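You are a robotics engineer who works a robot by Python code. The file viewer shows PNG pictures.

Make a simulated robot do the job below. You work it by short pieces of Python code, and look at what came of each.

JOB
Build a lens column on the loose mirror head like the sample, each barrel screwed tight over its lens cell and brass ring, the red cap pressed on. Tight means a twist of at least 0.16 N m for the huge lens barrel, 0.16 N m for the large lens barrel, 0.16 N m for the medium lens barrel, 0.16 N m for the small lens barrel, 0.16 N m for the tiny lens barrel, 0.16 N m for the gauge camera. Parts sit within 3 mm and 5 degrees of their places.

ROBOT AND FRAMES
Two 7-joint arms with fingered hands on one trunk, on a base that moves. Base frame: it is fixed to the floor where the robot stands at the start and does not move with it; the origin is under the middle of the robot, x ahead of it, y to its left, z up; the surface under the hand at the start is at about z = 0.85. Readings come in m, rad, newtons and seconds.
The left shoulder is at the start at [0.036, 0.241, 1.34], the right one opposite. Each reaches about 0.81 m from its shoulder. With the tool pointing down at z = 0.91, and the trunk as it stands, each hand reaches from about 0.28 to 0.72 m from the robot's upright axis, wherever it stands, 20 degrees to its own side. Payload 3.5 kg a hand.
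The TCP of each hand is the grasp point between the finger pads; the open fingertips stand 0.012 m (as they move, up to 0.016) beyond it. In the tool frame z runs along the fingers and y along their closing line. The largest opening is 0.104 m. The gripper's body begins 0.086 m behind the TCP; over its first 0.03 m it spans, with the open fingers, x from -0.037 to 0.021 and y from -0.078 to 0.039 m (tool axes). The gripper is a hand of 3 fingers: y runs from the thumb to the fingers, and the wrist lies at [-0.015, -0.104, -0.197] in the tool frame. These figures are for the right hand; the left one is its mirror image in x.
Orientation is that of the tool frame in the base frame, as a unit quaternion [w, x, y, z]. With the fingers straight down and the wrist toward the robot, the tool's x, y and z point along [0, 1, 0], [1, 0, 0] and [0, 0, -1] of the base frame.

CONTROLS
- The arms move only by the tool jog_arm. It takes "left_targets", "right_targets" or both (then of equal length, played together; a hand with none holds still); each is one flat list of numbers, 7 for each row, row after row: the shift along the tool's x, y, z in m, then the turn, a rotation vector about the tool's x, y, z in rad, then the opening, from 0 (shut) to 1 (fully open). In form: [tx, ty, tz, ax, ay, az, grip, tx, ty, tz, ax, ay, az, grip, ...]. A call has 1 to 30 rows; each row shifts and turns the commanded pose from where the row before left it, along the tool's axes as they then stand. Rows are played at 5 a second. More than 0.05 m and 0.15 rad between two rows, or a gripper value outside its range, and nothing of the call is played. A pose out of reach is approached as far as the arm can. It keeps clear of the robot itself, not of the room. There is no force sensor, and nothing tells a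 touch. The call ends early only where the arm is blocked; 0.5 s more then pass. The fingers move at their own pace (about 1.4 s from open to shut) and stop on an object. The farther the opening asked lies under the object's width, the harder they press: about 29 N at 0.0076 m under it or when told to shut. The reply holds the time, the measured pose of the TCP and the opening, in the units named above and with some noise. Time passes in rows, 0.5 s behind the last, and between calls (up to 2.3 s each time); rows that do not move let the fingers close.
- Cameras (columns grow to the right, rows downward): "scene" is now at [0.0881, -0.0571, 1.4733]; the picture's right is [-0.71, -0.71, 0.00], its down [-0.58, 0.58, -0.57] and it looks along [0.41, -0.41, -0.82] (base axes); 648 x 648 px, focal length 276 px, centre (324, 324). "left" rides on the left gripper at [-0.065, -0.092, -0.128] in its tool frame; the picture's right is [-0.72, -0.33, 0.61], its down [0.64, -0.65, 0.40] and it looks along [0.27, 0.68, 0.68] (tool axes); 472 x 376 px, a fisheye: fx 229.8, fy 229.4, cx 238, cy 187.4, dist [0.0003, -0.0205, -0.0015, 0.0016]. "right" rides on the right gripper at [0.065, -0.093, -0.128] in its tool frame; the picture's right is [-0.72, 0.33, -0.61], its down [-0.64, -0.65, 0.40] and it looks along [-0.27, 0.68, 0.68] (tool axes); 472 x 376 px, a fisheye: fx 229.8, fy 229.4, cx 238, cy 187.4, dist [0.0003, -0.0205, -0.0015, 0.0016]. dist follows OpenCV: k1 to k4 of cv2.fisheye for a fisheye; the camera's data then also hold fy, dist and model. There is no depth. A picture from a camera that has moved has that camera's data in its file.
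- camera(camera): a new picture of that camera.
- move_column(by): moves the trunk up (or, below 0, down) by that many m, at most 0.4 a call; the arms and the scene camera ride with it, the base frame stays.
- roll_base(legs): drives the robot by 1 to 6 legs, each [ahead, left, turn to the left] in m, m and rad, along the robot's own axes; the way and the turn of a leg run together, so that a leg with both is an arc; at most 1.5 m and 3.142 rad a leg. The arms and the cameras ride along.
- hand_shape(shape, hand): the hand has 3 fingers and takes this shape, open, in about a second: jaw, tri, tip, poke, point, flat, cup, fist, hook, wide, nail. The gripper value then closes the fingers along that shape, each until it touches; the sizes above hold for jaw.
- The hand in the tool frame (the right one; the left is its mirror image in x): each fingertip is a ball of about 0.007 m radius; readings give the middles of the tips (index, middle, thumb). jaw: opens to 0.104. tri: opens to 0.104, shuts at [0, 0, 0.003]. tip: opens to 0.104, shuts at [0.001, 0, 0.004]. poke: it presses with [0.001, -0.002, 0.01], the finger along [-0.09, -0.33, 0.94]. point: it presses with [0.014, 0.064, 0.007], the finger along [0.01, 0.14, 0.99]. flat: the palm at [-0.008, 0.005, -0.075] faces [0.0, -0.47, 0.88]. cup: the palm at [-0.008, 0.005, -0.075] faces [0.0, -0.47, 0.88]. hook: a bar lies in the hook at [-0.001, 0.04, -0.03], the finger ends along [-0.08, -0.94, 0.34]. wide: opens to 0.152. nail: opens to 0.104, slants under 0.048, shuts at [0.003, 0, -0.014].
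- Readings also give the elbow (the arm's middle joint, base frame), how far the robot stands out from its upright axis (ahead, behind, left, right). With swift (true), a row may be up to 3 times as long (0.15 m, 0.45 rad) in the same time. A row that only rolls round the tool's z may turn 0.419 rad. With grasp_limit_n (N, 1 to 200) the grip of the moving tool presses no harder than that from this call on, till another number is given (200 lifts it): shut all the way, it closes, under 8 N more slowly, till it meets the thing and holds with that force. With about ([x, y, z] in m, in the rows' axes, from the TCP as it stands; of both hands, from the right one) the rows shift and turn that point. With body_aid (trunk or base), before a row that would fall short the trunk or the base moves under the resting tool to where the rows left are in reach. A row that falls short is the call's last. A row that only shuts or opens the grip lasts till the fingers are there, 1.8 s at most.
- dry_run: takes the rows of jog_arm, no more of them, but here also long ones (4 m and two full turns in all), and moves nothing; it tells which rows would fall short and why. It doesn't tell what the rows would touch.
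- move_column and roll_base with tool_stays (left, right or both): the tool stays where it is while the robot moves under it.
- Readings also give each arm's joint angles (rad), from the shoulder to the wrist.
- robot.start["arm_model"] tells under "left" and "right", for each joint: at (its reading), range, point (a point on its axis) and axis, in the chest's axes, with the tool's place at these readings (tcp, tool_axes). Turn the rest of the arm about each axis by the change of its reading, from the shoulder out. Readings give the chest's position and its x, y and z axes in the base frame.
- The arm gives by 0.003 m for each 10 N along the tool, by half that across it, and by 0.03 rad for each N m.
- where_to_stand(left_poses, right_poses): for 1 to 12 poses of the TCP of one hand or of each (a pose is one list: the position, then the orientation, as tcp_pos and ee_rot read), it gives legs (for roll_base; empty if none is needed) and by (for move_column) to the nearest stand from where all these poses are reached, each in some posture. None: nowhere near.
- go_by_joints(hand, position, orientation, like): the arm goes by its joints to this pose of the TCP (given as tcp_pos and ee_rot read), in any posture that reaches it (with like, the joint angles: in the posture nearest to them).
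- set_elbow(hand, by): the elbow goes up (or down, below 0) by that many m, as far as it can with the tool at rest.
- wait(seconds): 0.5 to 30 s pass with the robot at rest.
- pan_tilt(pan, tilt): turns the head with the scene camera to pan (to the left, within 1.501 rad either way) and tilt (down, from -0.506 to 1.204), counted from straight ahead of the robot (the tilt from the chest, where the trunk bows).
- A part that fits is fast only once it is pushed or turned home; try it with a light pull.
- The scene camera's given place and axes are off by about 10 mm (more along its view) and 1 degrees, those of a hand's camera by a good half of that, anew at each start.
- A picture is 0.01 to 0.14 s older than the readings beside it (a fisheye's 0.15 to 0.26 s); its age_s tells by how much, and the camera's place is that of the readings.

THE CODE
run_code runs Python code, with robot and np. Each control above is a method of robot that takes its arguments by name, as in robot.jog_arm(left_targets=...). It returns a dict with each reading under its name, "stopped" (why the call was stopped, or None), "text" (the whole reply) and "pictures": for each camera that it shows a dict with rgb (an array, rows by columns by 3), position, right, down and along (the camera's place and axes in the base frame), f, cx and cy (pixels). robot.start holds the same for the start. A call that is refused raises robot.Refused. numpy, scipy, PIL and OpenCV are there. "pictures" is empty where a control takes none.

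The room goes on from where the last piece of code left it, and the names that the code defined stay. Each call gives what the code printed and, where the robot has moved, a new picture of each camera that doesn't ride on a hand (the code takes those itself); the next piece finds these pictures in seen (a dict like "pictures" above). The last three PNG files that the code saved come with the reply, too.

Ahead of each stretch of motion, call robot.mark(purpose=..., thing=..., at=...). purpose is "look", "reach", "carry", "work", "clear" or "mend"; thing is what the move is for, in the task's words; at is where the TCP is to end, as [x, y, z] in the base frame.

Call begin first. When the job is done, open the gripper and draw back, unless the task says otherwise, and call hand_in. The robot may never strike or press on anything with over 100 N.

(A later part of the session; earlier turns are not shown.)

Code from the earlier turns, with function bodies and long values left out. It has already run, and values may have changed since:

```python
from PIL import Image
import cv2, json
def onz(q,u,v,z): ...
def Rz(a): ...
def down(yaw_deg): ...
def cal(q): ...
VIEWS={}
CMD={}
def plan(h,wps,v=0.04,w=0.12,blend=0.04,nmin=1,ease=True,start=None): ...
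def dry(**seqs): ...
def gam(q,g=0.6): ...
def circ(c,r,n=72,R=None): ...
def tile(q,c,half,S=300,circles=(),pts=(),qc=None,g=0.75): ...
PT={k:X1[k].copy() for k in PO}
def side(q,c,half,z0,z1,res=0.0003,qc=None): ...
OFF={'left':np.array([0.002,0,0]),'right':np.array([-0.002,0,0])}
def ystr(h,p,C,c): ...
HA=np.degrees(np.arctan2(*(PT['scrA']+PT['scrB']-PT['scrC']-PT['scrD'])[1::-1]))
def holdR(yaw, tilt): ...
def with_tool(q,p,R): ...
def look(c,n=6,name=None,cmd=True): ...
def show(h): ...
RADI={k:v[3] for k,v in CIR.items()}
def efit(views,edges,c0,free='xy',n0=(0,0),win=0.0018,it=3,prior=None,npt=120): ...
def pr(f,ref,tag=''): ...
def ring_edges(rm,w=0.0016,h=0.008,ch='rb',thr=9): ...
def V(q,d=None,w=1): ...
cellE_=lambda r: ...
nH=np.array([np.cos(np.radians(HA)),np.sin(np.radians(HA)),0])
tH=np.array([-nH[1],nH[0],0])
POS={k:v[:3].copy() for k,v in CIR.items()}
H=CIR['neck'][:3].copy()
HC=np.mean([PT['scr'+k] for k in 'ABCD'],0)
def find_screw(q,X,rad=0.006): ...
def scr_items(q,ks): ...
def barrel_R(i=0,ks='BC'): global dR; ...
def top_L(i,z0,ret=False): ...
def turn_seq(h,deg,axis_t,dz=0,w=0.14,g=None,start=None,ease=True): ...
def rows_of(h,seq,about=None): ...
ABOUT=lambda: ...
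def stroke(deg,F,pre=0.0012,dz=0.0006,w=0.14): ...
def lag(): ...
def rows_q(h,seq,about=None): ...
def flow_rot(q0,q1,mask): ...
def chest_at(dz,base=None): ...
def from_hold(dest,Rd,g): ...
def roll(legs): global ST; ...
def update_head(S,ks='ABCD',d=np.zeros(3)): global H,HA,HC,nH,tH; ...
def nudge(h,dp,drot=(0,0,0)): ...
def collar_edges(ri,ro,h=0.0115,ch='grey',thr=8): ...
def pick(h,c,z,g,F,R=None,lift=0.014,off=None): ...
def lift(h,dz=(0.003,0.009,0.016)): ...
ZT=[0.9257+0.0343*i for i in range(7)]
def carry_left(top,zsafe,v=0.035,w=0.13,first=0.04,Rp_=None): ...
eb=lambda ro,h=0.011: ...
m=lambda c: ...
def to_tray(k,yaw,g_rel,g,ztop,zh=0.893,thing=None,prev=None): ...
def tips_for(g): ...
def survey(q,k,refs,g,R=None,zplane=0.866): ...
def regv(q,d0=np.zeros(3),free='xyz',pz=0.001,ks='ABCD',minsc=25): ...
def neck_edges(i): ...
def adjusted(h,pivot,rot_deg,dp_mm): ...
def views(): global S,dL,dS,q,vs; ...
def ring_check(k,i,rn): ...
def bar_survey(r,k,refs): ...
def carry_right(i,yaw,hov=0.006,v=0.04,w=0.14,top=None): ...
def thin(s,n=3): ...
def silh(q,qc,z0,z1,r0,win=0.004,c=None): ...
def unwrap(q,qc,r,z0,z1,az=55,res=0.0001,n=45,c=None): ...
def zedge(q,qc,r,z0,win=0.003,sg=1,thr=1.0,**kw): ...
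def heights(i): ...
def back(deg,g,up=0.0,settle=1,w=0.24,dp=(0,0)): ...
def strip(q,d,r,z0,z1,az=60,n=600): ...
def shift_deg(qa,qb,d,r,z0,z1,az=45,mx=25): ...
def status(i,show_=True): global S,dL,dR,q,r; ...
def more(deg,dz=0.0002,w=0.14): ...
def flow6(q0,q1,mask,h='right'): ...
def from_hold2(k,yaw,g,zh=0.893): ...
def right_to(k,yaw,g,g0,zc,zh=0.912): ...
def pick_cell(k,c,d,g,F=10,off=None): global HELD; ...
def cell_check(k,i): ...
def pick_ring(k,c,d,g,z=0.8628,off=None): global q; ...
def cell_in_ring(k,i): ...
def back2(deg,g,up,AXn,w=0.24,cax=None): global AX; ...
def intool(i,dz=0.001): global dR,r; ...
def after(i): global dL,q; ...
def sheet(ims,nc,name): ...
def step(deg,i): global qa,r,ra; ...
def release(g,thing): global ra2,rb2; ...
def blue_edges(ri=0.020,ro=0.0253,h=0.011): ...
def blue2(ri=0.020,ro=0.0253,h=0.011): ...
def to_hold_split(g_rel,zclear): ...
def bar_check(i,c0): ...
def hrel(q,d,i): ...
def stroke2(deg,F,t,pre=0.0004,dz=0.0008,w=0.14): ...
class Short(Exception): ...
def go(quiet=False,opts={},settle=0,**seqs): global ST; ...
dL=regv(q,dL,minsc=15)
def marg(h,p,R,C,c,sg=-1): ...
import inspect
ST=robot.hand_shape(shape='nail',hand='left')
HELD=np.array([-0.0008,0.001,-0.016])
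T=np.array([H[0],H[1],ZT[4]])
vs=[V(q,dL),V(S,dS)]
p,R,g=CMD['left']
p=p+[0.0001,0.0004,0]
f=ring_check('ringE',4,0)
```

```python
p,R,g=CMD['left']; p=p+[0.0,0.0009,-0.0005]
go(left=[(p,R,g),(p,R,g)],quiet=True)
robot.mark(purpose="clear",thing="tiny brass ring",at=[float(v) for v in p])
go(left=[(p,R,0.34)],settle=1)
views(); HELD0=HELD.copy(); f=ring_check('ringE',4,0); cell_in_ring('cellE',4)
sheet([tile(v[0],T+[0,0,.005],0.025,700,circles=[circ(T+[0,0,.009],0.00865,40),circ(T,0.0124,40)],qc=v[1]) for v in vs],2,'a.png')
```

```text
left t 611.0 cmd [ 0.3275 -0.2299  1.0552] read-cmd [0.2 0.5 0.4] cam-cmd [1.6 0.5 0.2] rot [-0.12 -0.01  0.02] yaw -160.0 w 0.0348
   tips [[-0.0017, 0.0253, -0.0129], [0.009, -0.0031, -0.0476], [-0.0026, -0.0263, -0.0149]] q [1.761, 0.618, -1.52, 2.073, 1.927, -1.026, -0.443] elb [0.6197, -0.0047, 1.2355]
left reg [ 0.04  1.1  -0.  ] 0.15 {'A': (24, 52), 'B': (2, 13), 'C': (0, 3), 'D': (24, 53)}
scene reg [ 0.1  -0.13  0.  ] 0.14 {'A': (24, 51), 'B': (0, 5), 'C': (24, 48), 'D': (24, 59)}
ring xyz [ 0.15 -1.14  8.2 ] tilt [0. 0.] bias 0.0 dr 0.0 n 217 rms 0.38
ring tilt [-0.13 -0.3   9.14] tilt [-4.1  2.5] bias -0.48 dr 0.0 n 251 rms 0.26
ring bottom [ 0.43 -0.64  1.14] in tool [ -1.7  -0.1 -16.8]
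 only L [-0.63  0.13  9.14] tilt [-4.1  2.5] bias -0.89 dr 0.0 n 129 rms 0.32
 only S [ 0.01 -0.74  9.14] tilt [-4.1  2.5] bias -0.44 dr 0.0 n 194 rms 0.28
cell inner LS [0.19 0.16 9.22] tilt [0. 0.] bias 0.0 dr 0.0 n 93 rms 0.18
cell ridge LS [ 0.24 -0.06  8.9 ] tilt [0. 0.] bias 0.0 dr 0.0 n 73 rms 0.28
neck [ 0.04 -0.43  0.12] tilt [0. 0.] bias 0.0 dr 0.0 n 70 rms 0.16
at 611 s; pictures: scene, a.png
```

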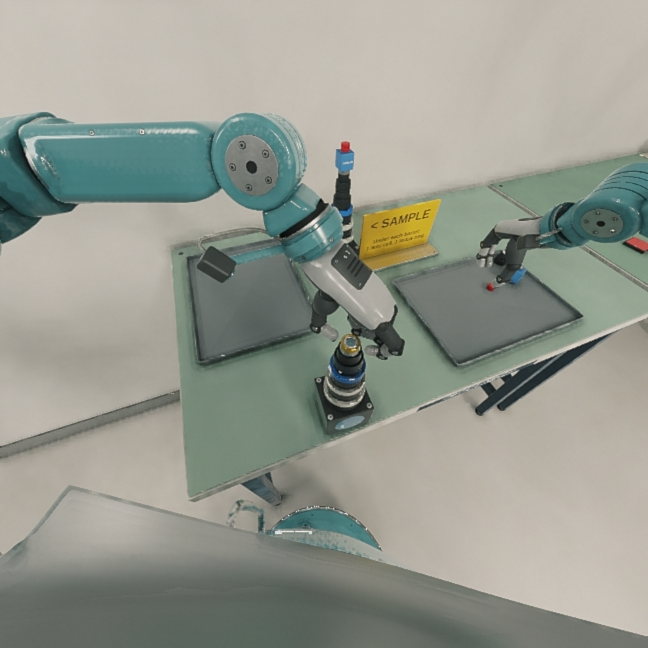

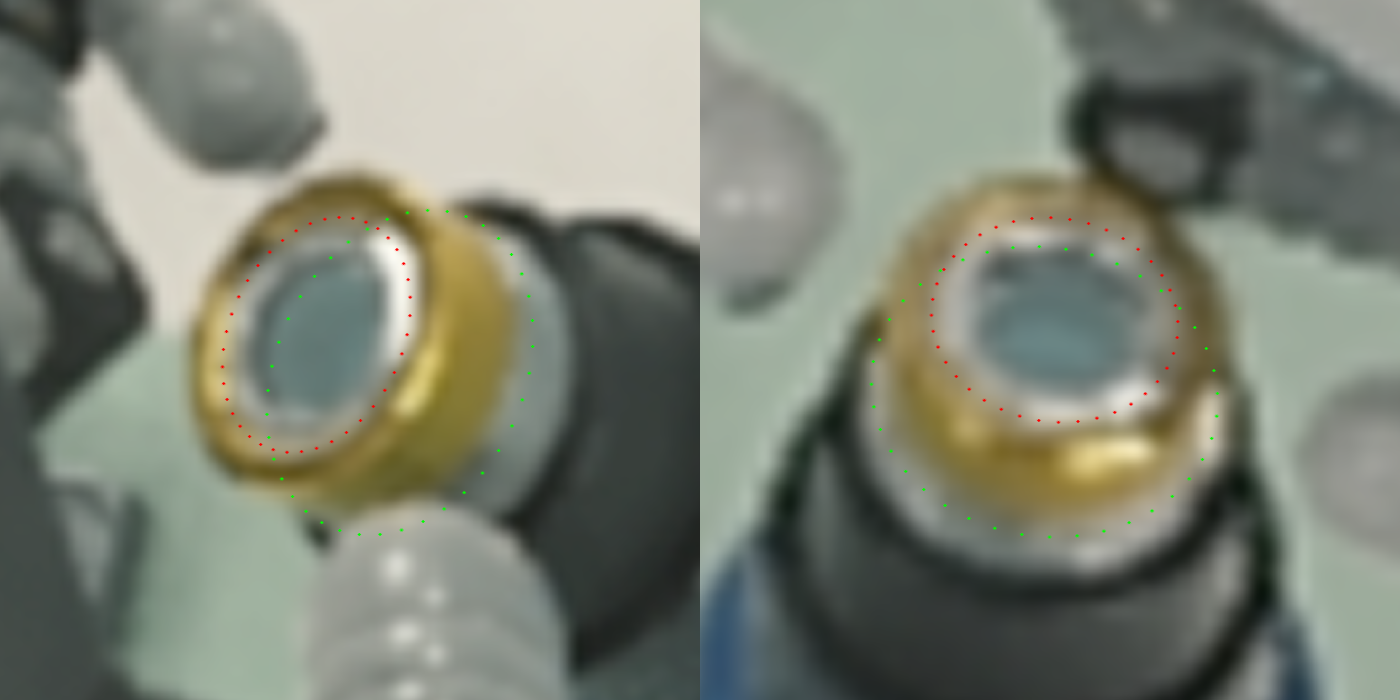

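```python
print(ST['text'])
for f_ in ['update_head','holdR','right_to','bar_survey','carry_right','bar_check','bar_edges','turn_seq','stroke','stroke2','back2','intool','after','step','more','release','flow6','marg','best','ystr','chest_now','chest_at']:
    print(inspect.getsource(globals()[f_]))
S=look('scene',6)
for u,v in [(480,412),(502,408),(275,503),(328,506)]:
    print(u,v,onz(cal(S),u,v,0.0))
```

```text
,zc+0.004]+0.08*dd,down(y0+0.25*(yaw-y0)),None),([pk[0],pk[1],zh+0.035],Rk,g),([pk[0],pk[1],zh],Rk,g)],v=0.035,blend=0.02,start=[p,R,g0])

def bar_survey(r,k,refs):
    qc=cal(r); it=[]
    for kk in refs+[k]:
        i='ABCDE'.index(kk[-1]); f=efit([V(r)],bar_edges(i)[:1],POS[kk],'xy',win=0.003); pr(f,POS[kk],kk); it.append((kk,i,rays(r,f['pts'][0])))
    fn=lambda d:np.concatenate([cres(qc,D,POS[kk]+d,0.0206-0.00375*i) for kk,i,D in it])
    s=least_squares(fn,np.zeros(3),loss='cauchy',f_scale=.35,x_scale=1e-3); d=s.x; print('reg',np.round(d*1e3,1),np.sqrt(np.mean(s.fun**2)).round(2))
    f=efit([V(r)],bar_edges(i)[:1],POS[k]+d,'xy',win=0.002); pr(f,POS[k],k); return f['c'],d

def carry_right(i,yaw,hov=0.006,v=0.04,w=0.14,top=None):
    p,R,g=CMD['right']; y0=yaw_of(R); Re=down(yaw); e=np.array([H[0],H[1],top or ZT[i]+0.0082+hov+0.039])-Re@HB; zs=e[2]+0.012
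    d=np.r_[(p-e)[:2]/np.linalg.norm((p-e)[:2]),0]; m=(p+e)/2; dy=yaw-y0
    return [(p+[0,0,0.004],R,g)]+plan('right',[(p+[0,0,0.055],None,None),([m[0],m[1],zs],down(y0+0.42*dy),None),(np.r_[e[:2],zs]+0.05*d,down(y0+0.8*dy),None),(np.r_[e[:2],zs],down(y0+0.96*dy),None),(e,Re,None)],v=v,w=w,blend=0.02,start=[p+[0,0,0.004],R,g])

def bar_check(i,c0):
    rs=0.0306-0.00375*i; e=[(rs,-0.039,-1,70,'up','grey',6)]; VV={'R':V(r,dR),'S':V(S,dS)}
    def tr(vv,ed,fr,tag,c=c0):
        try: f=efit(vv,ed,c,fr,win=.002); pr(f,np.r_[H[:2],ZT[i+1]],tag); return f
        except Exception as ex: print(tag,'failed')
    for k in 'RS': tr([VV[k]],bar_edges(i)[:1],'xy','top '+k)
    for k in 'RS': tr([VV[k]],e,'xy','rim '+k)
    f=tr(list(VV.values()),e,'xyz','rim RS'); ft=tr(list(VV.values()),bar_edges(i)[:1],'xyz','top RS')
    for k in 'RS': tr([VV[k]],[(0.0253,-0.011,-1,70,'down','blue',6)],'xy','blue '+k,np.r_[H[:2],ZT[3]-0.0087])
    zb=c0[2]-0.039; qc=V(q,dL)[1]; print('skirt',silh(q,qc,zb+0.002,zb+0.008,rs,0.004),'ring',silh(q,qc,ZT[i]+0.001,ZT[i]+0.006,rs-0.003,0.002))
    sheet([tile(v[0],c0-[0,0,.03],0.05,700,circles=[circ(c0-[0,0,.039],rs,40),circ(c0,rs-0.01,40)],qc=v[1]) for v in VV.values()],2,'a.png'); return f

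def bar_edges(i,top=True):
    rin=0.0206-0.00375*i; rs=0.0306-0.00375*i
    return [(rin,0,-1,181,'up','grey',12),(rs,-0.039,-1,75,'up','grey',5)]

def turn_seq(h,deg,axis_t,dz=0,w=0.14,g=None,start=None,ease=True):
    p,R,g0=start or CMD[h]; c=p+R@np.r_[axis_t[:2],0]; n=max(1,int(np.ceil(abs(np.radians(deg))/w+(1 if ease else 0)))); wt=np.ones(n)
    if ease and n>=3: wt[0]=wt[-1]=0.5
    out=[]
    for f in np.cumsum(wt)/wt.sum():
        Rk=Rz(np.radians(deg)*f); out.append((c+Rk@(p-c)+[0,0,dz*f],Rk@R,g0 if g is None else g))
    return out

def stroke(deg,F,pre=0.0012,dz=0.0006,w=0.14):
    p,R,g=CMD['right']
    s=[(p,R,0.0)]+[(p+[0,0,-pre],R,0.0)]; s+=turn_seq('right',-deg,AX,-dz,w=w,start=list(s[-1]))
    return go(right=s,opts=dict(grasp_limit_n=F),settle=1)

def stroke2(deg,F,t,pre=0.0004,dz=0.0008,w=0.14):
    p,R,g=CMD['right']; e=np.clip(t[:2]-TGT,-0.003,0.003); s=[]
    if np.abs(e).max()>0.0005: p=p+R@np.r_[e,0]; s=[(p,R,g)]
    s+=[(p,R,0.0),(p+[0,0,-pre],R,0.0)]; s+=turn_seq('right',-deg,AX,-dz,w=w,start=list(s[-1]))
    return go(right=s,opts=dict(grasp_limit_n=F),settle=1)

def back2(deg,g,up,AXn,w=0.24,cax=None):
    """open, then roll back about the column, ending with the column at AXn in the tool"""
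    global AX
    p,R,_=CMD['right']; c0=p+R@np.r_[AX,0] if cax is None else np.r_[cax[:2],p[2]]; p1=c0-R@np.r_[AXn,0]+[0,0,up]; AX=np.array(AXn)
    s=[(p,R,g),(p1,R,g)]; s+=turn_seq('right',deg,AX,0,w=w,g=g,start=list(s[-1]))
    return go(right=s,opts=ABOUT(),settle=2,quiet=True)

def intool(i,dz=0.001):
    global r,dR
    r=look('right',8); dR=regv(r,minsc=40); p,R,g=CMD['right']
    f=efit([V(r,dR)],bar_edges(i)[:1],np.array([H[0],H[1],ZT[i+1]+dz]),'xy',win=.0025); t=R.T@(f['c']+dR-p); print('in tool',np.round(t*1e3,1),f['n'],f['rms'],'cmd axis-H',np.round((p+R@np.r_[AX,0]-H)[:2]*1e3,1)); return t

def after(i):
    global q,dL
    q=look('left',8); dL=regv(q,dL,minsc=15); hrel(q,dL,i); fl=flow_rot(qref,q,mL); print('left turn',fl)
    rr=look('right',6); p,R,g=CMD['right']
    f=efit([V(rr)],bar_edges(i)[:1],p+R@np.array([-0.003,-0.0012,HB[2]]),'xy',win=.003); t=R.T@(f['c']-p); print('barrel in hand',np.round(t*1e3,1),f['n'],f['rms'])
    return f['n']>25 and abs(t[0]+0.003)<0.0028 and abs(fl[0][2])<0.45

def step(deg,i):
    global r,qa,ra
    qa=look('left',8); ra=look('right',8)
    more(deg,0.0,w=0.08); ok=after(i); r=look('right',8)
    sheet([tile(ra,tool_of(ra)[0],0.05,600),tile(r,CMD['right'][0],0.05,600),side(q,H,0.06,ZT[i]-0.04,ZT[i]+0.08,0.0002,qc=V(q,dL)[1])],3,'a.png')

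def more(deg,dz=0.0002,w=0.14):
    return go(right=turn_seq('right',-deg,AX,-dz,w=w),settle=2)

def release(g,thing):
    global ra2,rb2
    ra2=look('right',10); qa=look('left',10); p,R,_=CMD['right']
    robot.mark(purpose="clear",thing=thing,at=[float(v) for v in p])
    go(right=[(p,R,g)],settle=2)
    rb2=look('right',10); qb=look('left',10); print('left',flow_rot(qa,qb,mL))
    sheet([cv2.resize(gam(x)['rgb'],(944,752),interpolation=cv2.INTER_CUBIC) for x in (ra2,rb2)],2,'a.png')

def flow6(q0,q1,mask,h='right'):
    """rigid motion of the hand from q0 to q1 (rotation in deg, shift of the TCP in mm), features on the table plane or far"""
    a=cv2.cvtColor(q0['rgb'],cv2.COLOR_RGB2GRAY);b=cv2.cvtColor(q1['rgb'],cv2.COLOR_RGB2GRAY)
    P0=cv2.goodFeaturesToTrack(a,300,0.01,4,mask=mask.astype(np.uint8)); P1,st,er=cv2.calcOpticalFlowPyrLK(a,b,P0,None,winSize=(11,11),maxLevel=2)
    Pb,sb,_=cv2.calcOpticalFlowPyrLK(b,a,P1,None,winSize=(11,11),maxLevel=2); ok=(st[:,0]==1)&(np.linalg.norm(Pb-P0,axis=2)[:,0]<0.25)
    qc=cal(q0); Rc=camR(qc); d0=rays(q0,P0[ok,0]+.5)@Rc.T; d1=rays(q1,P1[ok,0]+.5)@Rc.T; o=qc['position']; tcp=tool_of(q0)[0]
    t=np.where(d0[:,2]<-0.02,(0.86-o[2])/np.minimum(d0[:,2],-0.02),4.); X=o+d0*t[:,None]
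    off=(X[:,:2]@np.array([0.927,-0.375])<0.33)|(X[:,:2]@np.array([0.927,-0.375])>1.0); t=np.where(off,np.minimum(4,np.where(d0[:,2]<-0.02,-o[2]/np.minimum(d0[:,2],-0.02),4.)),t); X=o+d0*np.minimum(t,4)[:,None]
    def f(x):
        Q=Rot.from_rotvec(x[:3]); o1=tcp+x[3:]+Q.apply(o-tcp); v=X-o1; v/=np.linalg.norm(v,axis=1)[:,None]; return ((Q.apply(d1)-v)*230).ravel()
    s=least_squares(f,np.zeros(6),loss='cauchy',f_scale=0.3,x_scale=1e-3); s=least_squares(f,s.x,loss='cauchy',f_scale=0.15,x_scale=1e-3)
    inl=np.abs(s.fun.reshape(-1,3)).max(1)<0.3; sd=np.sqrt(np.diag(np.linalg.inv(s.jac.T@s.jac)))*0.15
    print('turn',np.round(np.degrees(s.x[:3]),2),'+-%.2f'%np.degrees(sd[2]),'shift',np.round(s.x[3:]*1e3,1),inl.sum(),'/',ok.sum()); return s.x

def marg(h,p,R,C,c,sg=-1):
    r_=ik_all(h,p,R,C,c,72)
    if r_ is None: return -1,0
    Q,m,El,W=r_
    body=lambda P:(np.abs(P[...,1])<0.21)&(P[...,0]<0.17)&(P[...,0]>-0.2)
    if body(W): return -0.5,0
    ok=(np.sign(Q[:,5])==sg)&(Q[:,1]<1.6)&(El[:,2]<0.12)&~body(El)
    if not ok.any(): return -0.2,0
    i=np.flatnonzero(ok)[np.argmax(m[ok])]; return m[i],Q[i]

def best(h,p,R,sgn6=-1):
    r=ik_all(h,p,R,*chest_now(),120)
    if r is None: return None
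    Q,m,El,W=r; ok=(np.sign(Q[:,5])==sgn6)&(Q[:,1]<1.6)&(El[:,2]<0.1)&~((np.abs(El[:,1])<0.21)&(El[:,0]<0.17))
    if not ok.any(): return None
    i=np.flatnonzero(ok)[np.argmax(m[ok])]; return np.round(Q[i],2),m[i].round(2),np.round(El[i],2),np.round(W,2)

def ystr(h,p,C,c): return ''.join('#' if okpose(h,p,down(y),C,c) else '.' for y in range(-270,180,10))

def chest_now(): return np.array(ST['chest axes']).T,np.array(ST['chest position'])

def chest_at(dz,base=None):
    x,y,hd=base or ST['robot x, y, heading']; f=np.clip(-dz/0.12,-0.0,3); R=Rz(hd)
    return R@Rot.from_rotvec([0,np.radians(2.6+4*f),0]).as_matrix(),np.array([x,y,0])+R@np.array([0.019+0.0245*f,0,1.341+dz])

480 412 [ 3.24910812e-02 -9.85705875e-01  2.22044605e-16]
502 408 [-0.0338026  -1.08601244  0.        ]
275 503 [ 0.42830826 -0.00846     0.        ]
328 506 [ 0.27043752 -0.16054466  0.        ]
at 611 s; pictures: none, as the robot has not moved
```

```python
q=look('left',6); r=look('right',6)
sheet([cv2.resize(gam(x)['rgb'],(944,752),interpolation=cv2.INTER_CUBIC) for x in (q,r)],2,'a.png')
print(robot.start['text'][:1500])
```

```text
t: 0.0
left_tcp_pos: [0.4698, -0.0492, 1.2049]
left_ee_rot: [0.0, 0.707, 0.707, 0.001]
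left_width: 0.1037
left_shape: jaw
left_fingertips: [[-0.0069, 0.0582, 0.0025], [0.0114, 0.0587, 0.0042], [0.0, -0.0595, 0.0022]]
left_joint angles: [1.262, -0.068, -0.974, 1.662, 0.476, -2.011, 1.122]
left_elbow: [0.3229, 0.1968, 1.2515]
right_tcp_pos: [0.3183, -0.4322, 1.1632]
right_ee_rot: [0.0, 0.707, 0.707, 0.0]
right_width: 0.1036
right_shape: jaw
right_fingertips: [[0.0061, 0.0588, 0.0031], [-0.0106, 0.0592, 0.0046], [-0.0006, -0.0588, 0.0018]]
right_joint angles: [0.148, 2.515, -0.747, 2.358, 0.738, -0.026, 1.468]
right_elbow: [0.0365, -0.4342, 1.5742]
trunk travel left (down, up): [-0.435, 0.319]
robot x, y, heading: [-0.0018, 0.0008, -0.0]
stands out: [0.546, 0.24, 0.301, 0.515]
chest position: [0.0171, 0.0008, 1.3412]
chest axes: [[0.999, 0.0, -0.0451], [0.0, 1.0, 0.0], [0.0451, 0.0, 0.999]]
head pan, tilt: [-0.785, 0.96]
at 611 s; pictures: a.png
```

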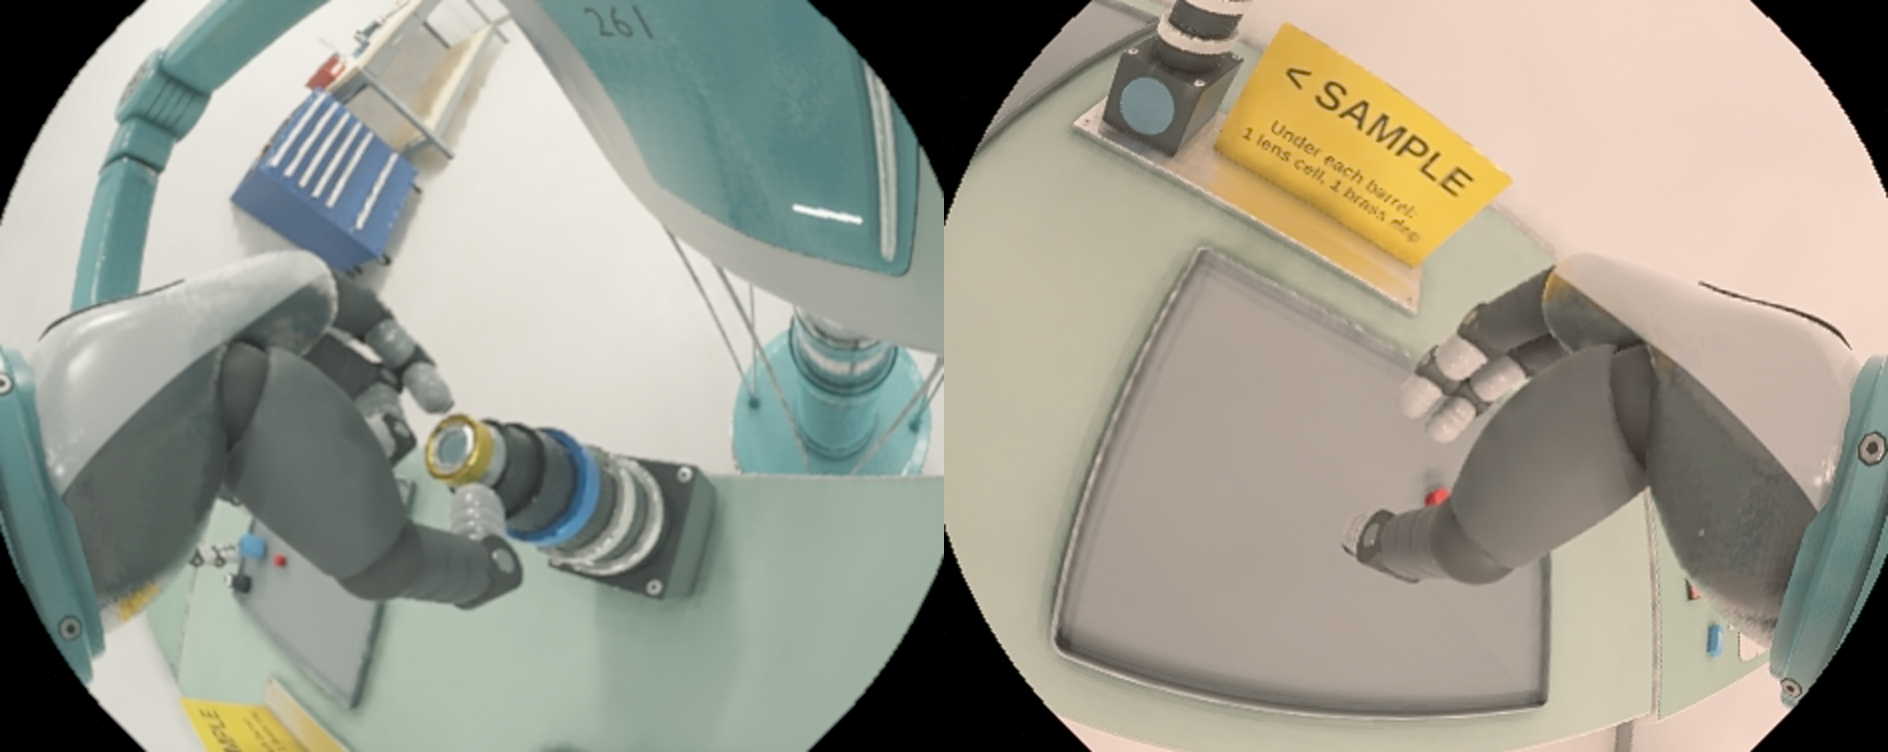

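```python
RH=holdR(HA+2-90,22); PH=np.array([HC[0],HC[1],0.888])+0.0175*nH+0.001*tH
zclear=ZT[4]+0.034
a,b=to_hold_split(0.34,zclear)
print(len(a),len(b),np.round(a[-1][0],3)); dry(left=a)
B1=(0.0606,-0.0942,np.radians(-32))
for fr in (0,0.33,0.66,1.0):
    base=tuple(np.array(ST['robot x, y, heading'])*(1-fr)+np.array(B1)*fr)
    for dz in (-0.12,-0.06):
        C,c=chest_at(dz,base)
        print(fr,dz,'L w2 %.2f'%marg('left',a[-1][0],a[-1][1],C,c)[0],'L hold %.2f'%marg('left',PH,RH,C,c)[0],'R now %.2f'%marg('right',CMD['right'][0],CMD['right'][1],C,c)[0])
C,c=chest_at(-0.06,B1)
print(' '*8+''.join('%-9d'%y for y in range(-270,180,90)))
for nm,p_ in [('barE',[0.3156,-0.850,0.886]),('barEup',[0.3156,-0.850,0.95]),('cam',[0.261,-0.797,0.875]),('cap',[0.284,-0.728,0.862]),('colE',[H[0],H[1],1.07]),('colcam',[H[0],H[1],1.12]),('colcap',[H[0],H[1],1.15]),('colup',[H[0],H[1],1.18])]:
    print('%-8s'%nm+ystr('right',np.array(p_),C,c))
```

```text
13 10 [ 0.417 -0.273  1.057]
13 rows: every row is in reach
0 -0.12 L w2 0.71 L hold 0.76 R now 1.00
0 -0.06 L w2 0.73 L hold 0.70 R now 1.08
0.33 -0.12 L w2 0.65 L hold 0.70 R now 0.72
0.33 -0.06 L w2 0.69 L hold 0.66 R now 0.82
0.66 -0.12 L w2 0.58 L hold 0.62 R now 0.47
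0.66 -0.06 L w2 0.64 L hold 0.58 R now 0.57
1.0 -0.12 L w2 0.52 L hold 0.57 R now 0.26
1.0 -0.06 L w2 0.57 L hold 0.50 R now 0.36
        -270     -180     -90      0        90       
barE    .................########....................
barEup  ................##########...................
cam     .............################................
cap     ...........#####################.............
colE    #####################.....###################
colcam  #####################.....###################
colcap  ####################.......##################
colup   ####################.......##################
at 611 s; pictures: scene
```

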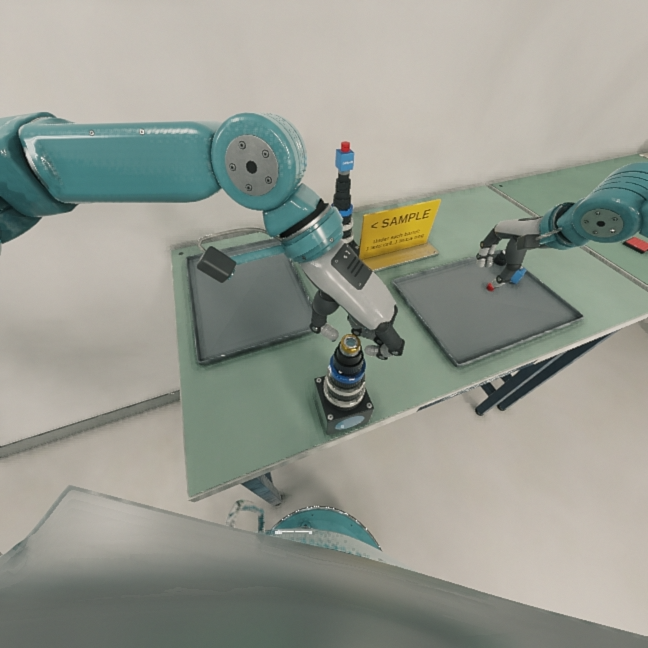

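```python
for B_,dz in [(B1,-0.06),((0.055,-0.108,np.radians(-32)),-0.06),(B1,-0.08)]:
    C,c=chest_at(dz,B_); print(B_,dz)
    for nm,p_ in [('barE',[0.3156,-0.850,0.886]),('cam',[0.261,-0.797,0.875]),('cap',[0.284,-0.728,0.862])]:
        print('%-8s'%nm,' '.join('%d:%.2f'%(y,marg('right',np.array(p_),down(y),C,c)[0]) for y in range(-120,11,15)))
    for nm,p_ in [('colE',[H[0],H[1],1.07]),('colcam',[H[0],H[1],1.12]),('colcap',[H[0],H[1],1.15])]:
        print('%-8s'%nm,' '.join('%d:%.2f'%(y,marg('right',np.array(p_),down(y),C,c)[0]) for y in range(-20,261,20)))
```

```text
(0.0606, -0.0942, np.float64(-0.5585053606381855)) -0.06
barE     -120:-1.00 -105:0.29 -90:0.65 -75:0.76 -60:0.78 -45:0.69 -30:0.46 -15:-1.00 0:-1.00
cam      -120:0.70 -105:0.78 -90:0.90 -75:1.06 -60:1.18 -45:1.23 -30:1.14 -15:0.98 0:0.74
cap      -120:0.59 -105:0.68 -90:0.78 -75:0.90 -60:0.98 -45:1.00 -30:1.07 -15:1.18 0:1.14
colE     -20:-0.50 0:0.09 20:0.10 40:0.18 60:0.30 80:0.45 100:0.61 120:0.64 140:0.52 160:0.39 180:0.27 200:0.19 220:0.14 240:0.10 260:-0.08
colcam   -20:-0.50 0:0.10 20:0.11 40:0.19 60:0.31 80:0.46 100:0.62 120:0.61 140:0.49 160:0.37 180:0.27 200:0.16 220:0.08 240:0.05 260:-0.10
colcap   -20:-0.50 0:0.13 20:0.14 40:0.21 60:0.33 80:0.48 100:0.64 120:0.57 140:0.43 160:0.32 180:0.17 200:0.07 220:-0.02 240:-0.11 260:-0.13
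(0.055, -0.108, np.float64(-0.5585053606381855)) -0.06
barE     -120:-1.00 -105:0.48 -90:0.74 -75:0.85 -60:0.86 -45:0.80 -30:0.62 -15:-1.00 0:-1.00
cam      -120:0.66 -105:0.74 -90:0.86 -75:1.01 -60:1.13 -45:1.18 -30:1.21 -15:1.06 0:0.85
cap      -120:0.60 -105:0.66 -90:0.76 -75:0.90 -60:0.94 -45:0.96 -30:1.03 -15:1.13 0:1.21
colE     -20:-0.50 0:0.13 20:0.14 40:0.20 60:0.32 80:0.47 100:0.64 120:0.60 140:0.47 160:0.35 180:0.24 200:0.15 220:0.11 240:0.08 260:-0.08
colcam   -20:-0.50 0:0.14 20:0.14 40:0.21 60:0.33 80:0.48 100:0.64 120:0.59 140:0.47 160:0.35 180:0.23 200:0.15 220:0.10 240:0.02 260:-0.11
colcap   -20:-0.50 0:0.16 20:0.17 40:0.23 60:0.35 80:0.50 100:0.66 120:0.57 140:0.45 160:0.34 180:0.19 200:0.05 220:-0.04 240:-0.08 260:-0.13
(0.0606, -0.0942, np.float64(-0.5585053606381855)) -0.08
barE     -120:-1.00 -105:0.56 -90:0.78 -75:0.87 -60:0.89 -45:0.81 -30:0.64 -15:-1.00 0:-1.00
cam      -120:0.65 -105:0.74 -90:0.86 -75:1.01 -60:1.11 -45:1.16 -30:1.22 -15:1.07 0:0.85
cap      -120:0.58 -105:0.65 -90:0.76 -75:0.89 -60:0.91 -45:0.93 -30:1.00 -15:1.11 0:1.23
colE     -20:-0.50 0:0.08 20:0.09 40:0.16 60:0.29 80:0.43 100:0.59 120:0.65 140:0.52 160:0.40 180:0.28 200:0.20 220:0.15 240:0.09 260:-0.07
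colcam   -20:-0.50 0:0.11 20:0.12 40:0.19 60:0.31 80:0.46 100:0.61 120:0.59 140:0.45 160:0.34 180:0.19 200:0.09 220:0.00 240:-0.04 260:-0.10
colcap   -20:-0.50 0:0.14 20:0.15 40:0.22 60:0.34 80:0.48 100:0.64 120:0.55 140:0.41 160:0.30 180:0.10 200:-0.00 220:-0.09 240:-0.13 260:-0.19
at 611 s; pictures: none, as the robot has not moved
```

```python
C,c=chest_at(-0.06,B1); print(ystr('right',np.array([0.261,-0.797,0.875]),C,c))
a=a[1:]
robot.mark(purpose="clear",thing="tiny brass ring",at=[float(v) for v in a[-1][0]])
go(left=a,settle=0)
robot.mark(purpose="reach",thing="mirror head",at=[float(v) for v in PH])
ST=robot.hand_shape(shape='jaw',hand='left'); CMD['left'][2]=1.0
q=look('left',10); S=look('scene',10); dS=regv(S,free='xy'); dL=regv(q,minsc=15); VIEWS['S_oldstand']=S; VIEWS['L_w2']=q
sheet([side(q,H,0.05,1.0,1.10,0.00014,qc=V(q,dL)[1]),tile(S,T+[0,0,.005],0.025,714,circles=[circ(T+[0,0,.009],0.00865,40)],qc=V(S,dS)[1])],2,'a.png')
```

```text
.............################................
left t 613.9 cmd [ 0.4168 -0.2734  1.0569] read-cmd [0.3 0.3 0.1] cam-cmd [0.9 1.1 0.7] rot [-0.06  0.13  0.21] yaw -123.0 w 0.1004
   tips [[-0.0001, 0.0553, 0.0025], [0.0087, -0.0034, -0.0471], [-0.0002, -0.0591, 0.003]] q [1.604, 0.684, -1.508, 1.538, 2.346, -1.169, -0.276] elb [0.6263, 0.0172, 1.1973]
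scene reg [ 0.06 -0.03  0.  ] 0.15 {'A': (24, 56), 'B': (0, 4), 'C': (24, 57), 'D': (24, 58)}
left reg [ 1.21  0.14 -0.51] 0.19 {'A': (24, 35), 'B': (22, 27), 'C': (0, 2), 'D': (14, 24)}
at 615 s; pictures: scene, a.png
```

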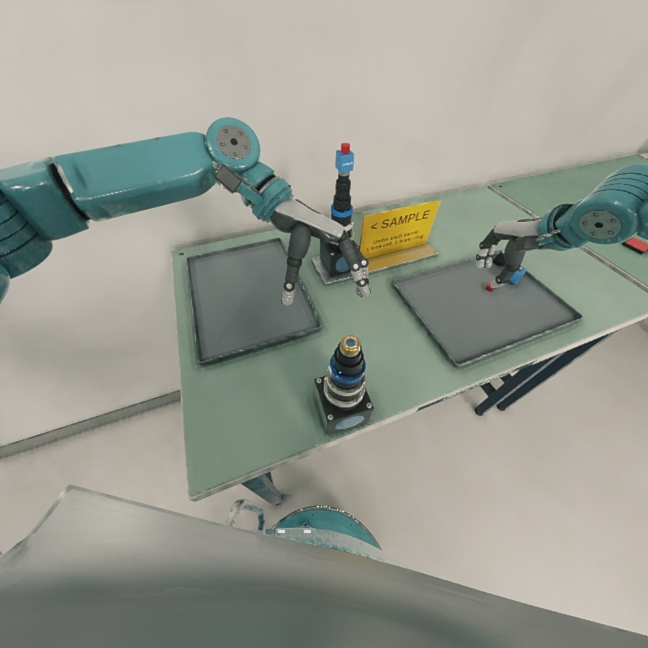

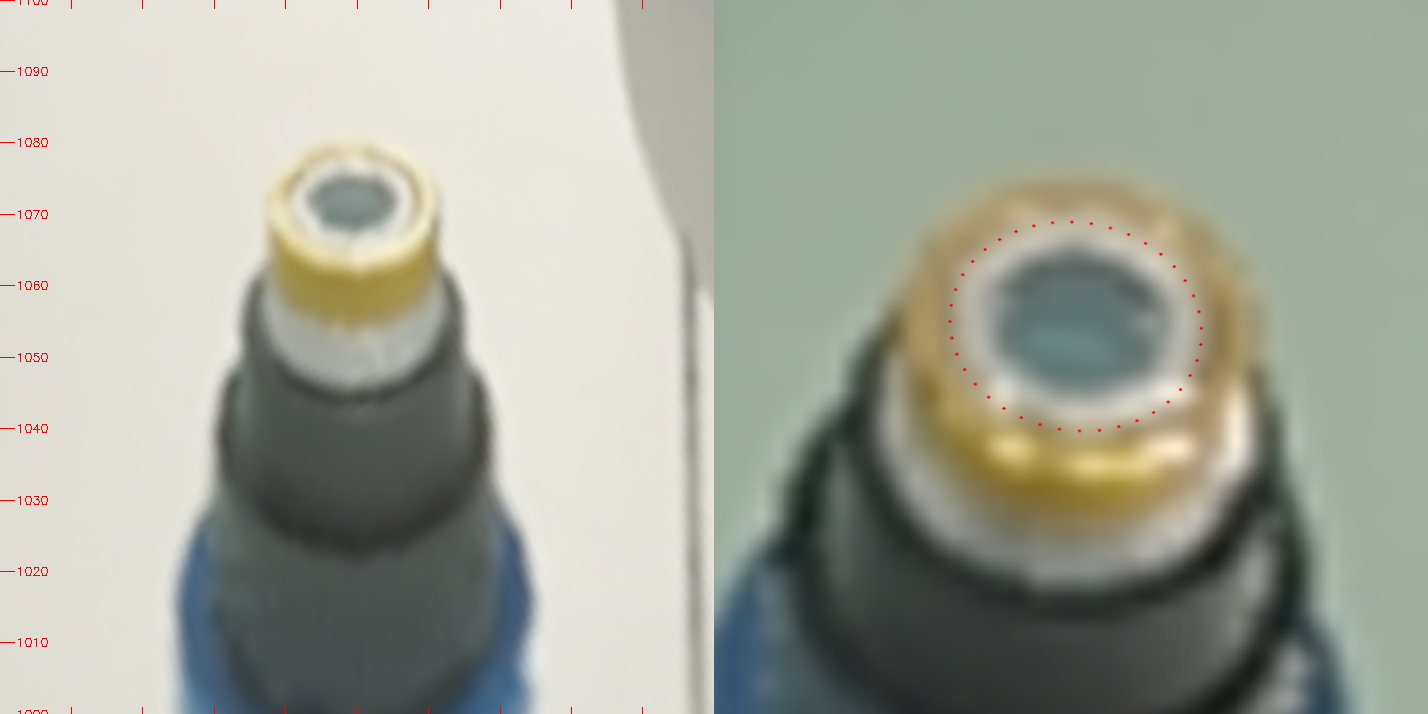

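```python
x0,y0,h0=ST['robot x, y, heading']; th=B1[2]-h0; dW=np.array([B1[0]-x0,B1[1]-y0,0]); al=Rz(-(h0+th/2))@dW/np.sinc(th/2/np.pi); print(al,th)
robot.mark(purpose="reach",thing="tiny lens barrel",at=[0.3156,-0.850,0.886])
ST=robot.move_column(by=0.06,tool_stays='both'); print(ST['stopped'],ST['chest position'])
ST=robot.roll_base(legs=[[float(al[0]),float(al[1]),float(th)]],tool_stays='both'); print(ST['text'])
show('left'); show('right')
```

```text
[ 0.05141478 -0.1312338   0.        ] 0.3984946393618145
None [0.1294, 0.0142, 1.2788]
t: 620.1
left_tcp_pos: [0.4178, -0.2719, 1.0571]
left_ee_rot: [-0.096, 0.902, -0.267, -0.327]
left_width: 0.1039
left_shape: jaw
left_fingertips: [[-0.0057, 0.058, 0.0033], [0.0115, 0.0589, 0.0041], [-0.0002, -0.0591, 0.003]]
left_joint angles: [1.48, 0.382, -1.564, 1.223, 2.363, -1.412, -0.634]
left_elbow: [0.5163, 0.0093, 1.232]
right_tcp_pos: [0.2904, -0.5991, 0.9865]
right_ee_rot: [-0.001, 0.906, 0.423, 0.003]
right_width: 0.0442
right_shape: jaw
right_fingertips: [[0.0064, 0.0286, 0.0038], [-0.0117, 0.0291, 0.004], [-0.0002, -0.0303, 0.003]]
right_joint angles: [1.929, 1.138, -2.262, 2.138, 0.712, -0.967, 1.504]
right_elbow: [-0.0401, -0.6248, 1.3056]
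trunk travel left (down, up): [-0.375, 0.379]
robot x, y, heading: [0.0566, -0.0916, -0.554]
stands out: [0.598, 0.24, 0.391, 0.579]
chest position: [0.0848, -0.1086, 1.2793]
chest axes: [[0.8483, -0.5241, -0.0754], [0.5256, 0.8508, 0.0003], [0.064, -0.0398, 0.9972]]
head pan, tilt: [0.199, 0.902]
left t 620.1 cmd [ 0.4168 -0.2734  1.0569] read-cmd [1.  1.5 0.2] cam-cmd [ 0.7 -0.2  1.6] rot [-0.23  0.03  0.17] yaw -123.1 w 0.1039
   tips [[-0.0057, 0.058, 0.0033], [0.0115, 0.0589, 0.0041], [-0.0002, -0.0591, 0.003]] q [1.48, 0.382, -1.564, 1.223, 2.363, -1.412, -0.634] elb [0.5163, 0.0093, 1.232]
right t 620.1 cmd [ 0.29 -0.6   0.99] read-cmd [ 0.4  0.9 -3.5] cam-cmd [-0.1  0.5 -3.1] rot [ 0.28 -0.22  0.04] yaw -40.0 w 0.0442
   tips [[0.0064, 0.0286, 0.0038], [-0.0117, 0.0291, 0.004], [-0.0002, -0.0303, 0.003]] q [1.929, 1.138, -2.262, 2.138, 0.712, -0.967, 1.504] elb [-0.0401, -0.6248, 1.3056]
at 620 s; pictures: scene
```

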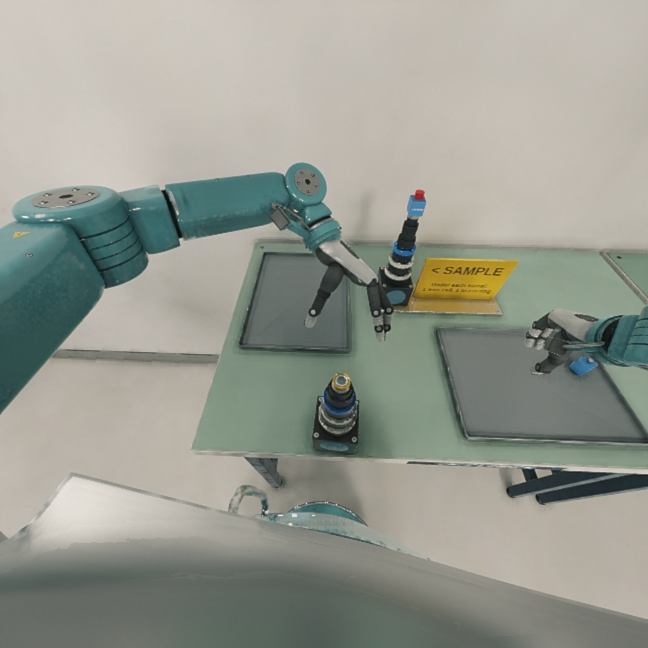

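```python
q=look('left',10); S=look('scene',10); dS=regv(S,free='xy'); dS3=regv(S,dS,free='xyz'); dL=regv(q,minsc=15)
qr=with_tool(q,*q['rep']); dLr=regv(qr,minsc=15)
for k in ['sampscr','sampscr2']:
    u,n,sc=find_screw(S,PT[k]+dS,0.004); print(k,n,sc,np.round((onz(cal(S),*u,PT[k][2])-PT[k])*1e3,1))
    S0=VIEWS['S_oldstand']; u,n,sc=find_screw(S0,PT[k],0.004); print('  old',k,n,sc,np.round((onz(cal(S0),*u,PT[k][2])-PT[k])*1e3,1))
vs=[V(q,dL),V(S,dS)]
f=efit(vs,ring_edges(RADI['ringE']),T+[0,0,.009],'xyze',win=0.002); pr(f,T,'ring LS')
for v in vs: pr(efit([v],ring_edges(RADI['ringE']),T+[0,0,.009],'xye',win=0.002),T,'ring one')
for v in vs: pr(efit([v],cellE_(RADI['cellE']),T+[0,0,.009],'xy',win=0.0015),T,'cell one')
pr(efit(vs,cellE_(RADI['cellE']),T+[0,0,.009],'xyz',win=0.0015),T,'cell LS')
sheet([tile(v[0],T-[0,0,.06],0.1,700,circles=[circ(T+[0,0,.009],0.00865,40)]+[circ(PT['scr'+k],0.004,10) for k in 'ABCD'],qc=v[1]) for v in vs],2,'a.png')
```

```text
scene reg [0.75 0.06 0.  ] 0.13 {'A': (21, 33), 'B': (15, 10), 'C': (24, 46), 'D': (24, 52)}
scene reg [ 0.81  0.04 -0.19] 0.12 {'A': (21, 33), 'B': (15, 9), 'C': (24, 47), 'D': (24, 52)}
left reg [0.96 0.33 0.35] 0.31 {'A': (24, 42), 'B': (24, 30), 'C': (0, 2), 'D': (19, 27)}
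left reg [ 1.09 -0.63  1.06] 0.3 {'A': (24, 42), 'B': (24, 30), 'C': (0, 1), 'D': (19, 27)}
sampscr 6 17.384538643815702 [-0.8  0.5  0. ]
  old sampscr 13 22.523759311856935 [ 0.3 -0.8  0. ]
sampscr2 0 10.557356368899939 [ 0.8 -1.1  0. ]
  old sampscr2 1 3.119435891506477 [-0.   0.8  0. ]
ring LS [ 1.05 -0.62  9.79] tilt [0. 0.] bias -0.42 dr 0.0 n 363 rms 0.28
ring one [ 0.05 -0.64  9.  ] tilt [0. 0.] bias -0.43 dr 0.0 n 163 rms 0.24
ring one [ 1.33 -0.89  9.  ] tilt [0. 0.] bias -0.36 dr 0.0 n 202 rms 0.3
cell one [ 1.34 -0.58  9.  ] tilt [0. 0.] bias 0.0 dr 0.0 n 120 rms 0.15
cell one [ 0.4  -0.42  9.  ] tilt [0. 0.] bias 0.0 dr 0.0 n 120 rms 0.14
cell LS [ 0.64 -0.61  8.48] tilt [0. 0.] bias 0.0 dr 0.0 n 240 rms 0.16
at 620 s; pictures: a.png
```

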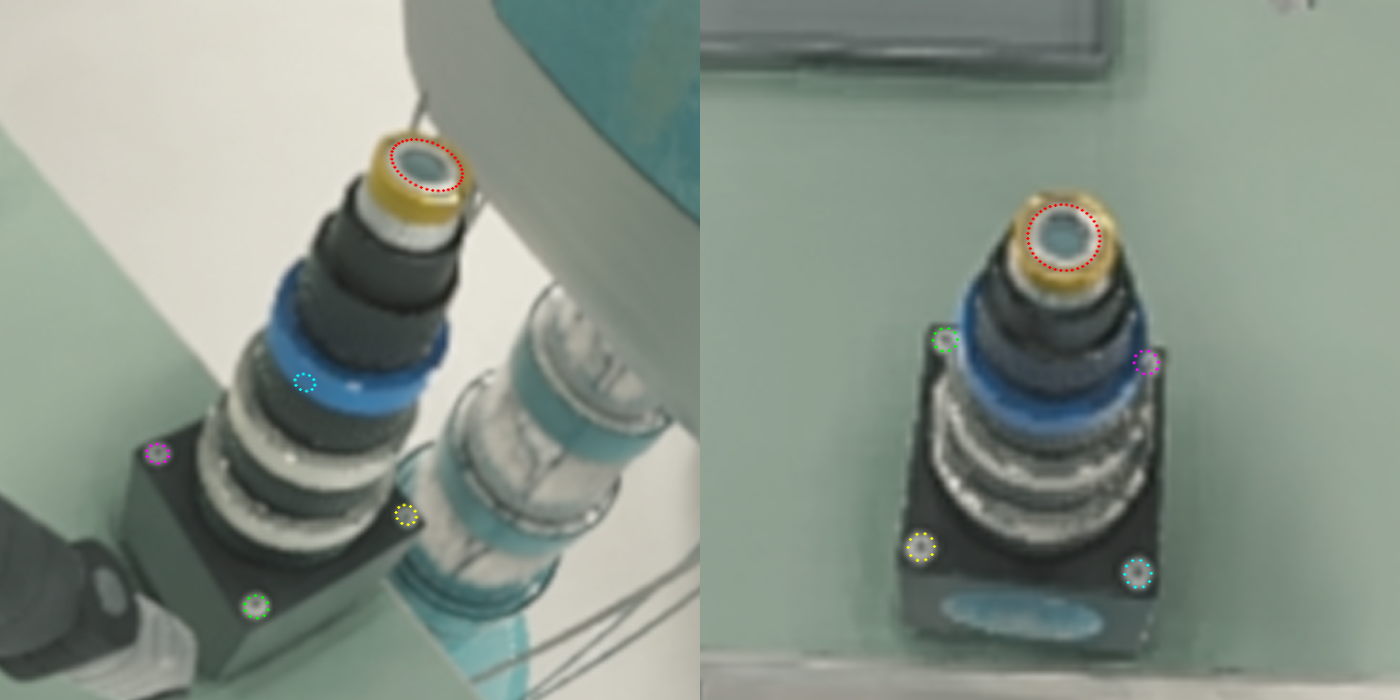

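```python
nudge('right',(0.2,0.7,-3.3)); nudge('left',(0.8,0.6,0.9))
b=plan('left',[(PH-0.05*RH[:,2],RH,1.0),(PH,RH,1.0)],v=0.025,w=0.11,blend=0.02)
Rk=down(-65); pk=POS['barE']-Rk@OFF['right']
sr=plan('right',[([pk[0],pk[1]+0.01,0.945],Rk,0.42),([pk[0],pk[1],0.918],Rk,0.42)],v=0.035,blend=0.02)
print(len(b),len(sr)); dry(left=b,right=sr)
robot.mark(purpose="reach",thing="tiny lens barrel",at=[float(pk[0]),float(pk[1]),0.886])
go(left=b,right=sr,settle=3)
r=look('right',10); q=look('left',8); S=look('scene',8); VIEWS['R_barE']=r
dL=regv(q,minsc=15); dS=regv(S,dS,free='xy')
sheet([cv2.resize(gam(x)['rgb'],(944,752),interpolation=cv2.INTER_CUBIC) for x in (q,r)],2,'a.png')
Image.fromarray(np.hstack([tile(r,POS['barE']-[0,0,0.015],0.04,700,circles=[circ(POS['barE'],0.0056,30),circ(np.r_[POS['barE'][:2],0.8557],0.0156,40)]),tile(S,H,0.09,700)])).save('b.png')
```

```text
10 10
10 rows: every row is in reach
left t 622.8 cmd [ 0.3432 -0.236   0.888 ] read-cmd [0.7 0.2 0.7] cam-cmd [-1.4  0.7  0.8] rot [-0.28  0.02  0.37] yaw -113.9 w 0.104
   tips [[-0.006, 0.0587, 0.0035], [0.0115, 0.0589, 0.0041], [-0.0002, -0.0591, 0.003]] q [0.988, 0.23, -1.531, 0.794, 2.421, -1.497, -0.764] elb [0.4526, -0.0029, 1.0968]
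right t 622.8 cmd [ 0.3174 -0.8496  0.918 ] read-cmd [ 0.3  2.2 -1.4] cam-cmd [ 1.   0.1 -0.2] rot [ 0.3  -0.35  0.16] yaw -64.8 w 0.0441
   tips [[0.0064, 0.0286, 0.0038], [-0.0117, 0.0291, 0.004], [-0.0002, -0.0303, 0.003]] q [1.52, 0.817, -2.044, 0.902, 1.248, -0.618, 1.044] elb [0.0586, -0.6119, 1.2377]
left reg [ 2.39 -0.09 -0.32] 0.6 {'A': (24, 59), 'B': (17, 67), 'C': (0, 1), 'D': (16, 46)}
scene reg [0.69 0.18 0.  ] 0.12 {'A': (19, 42), 'B': (15, 18), 'C': (24, 48), 'D': (24, 62)}
at 623 s; pictures: scene, a.png, b.png
```

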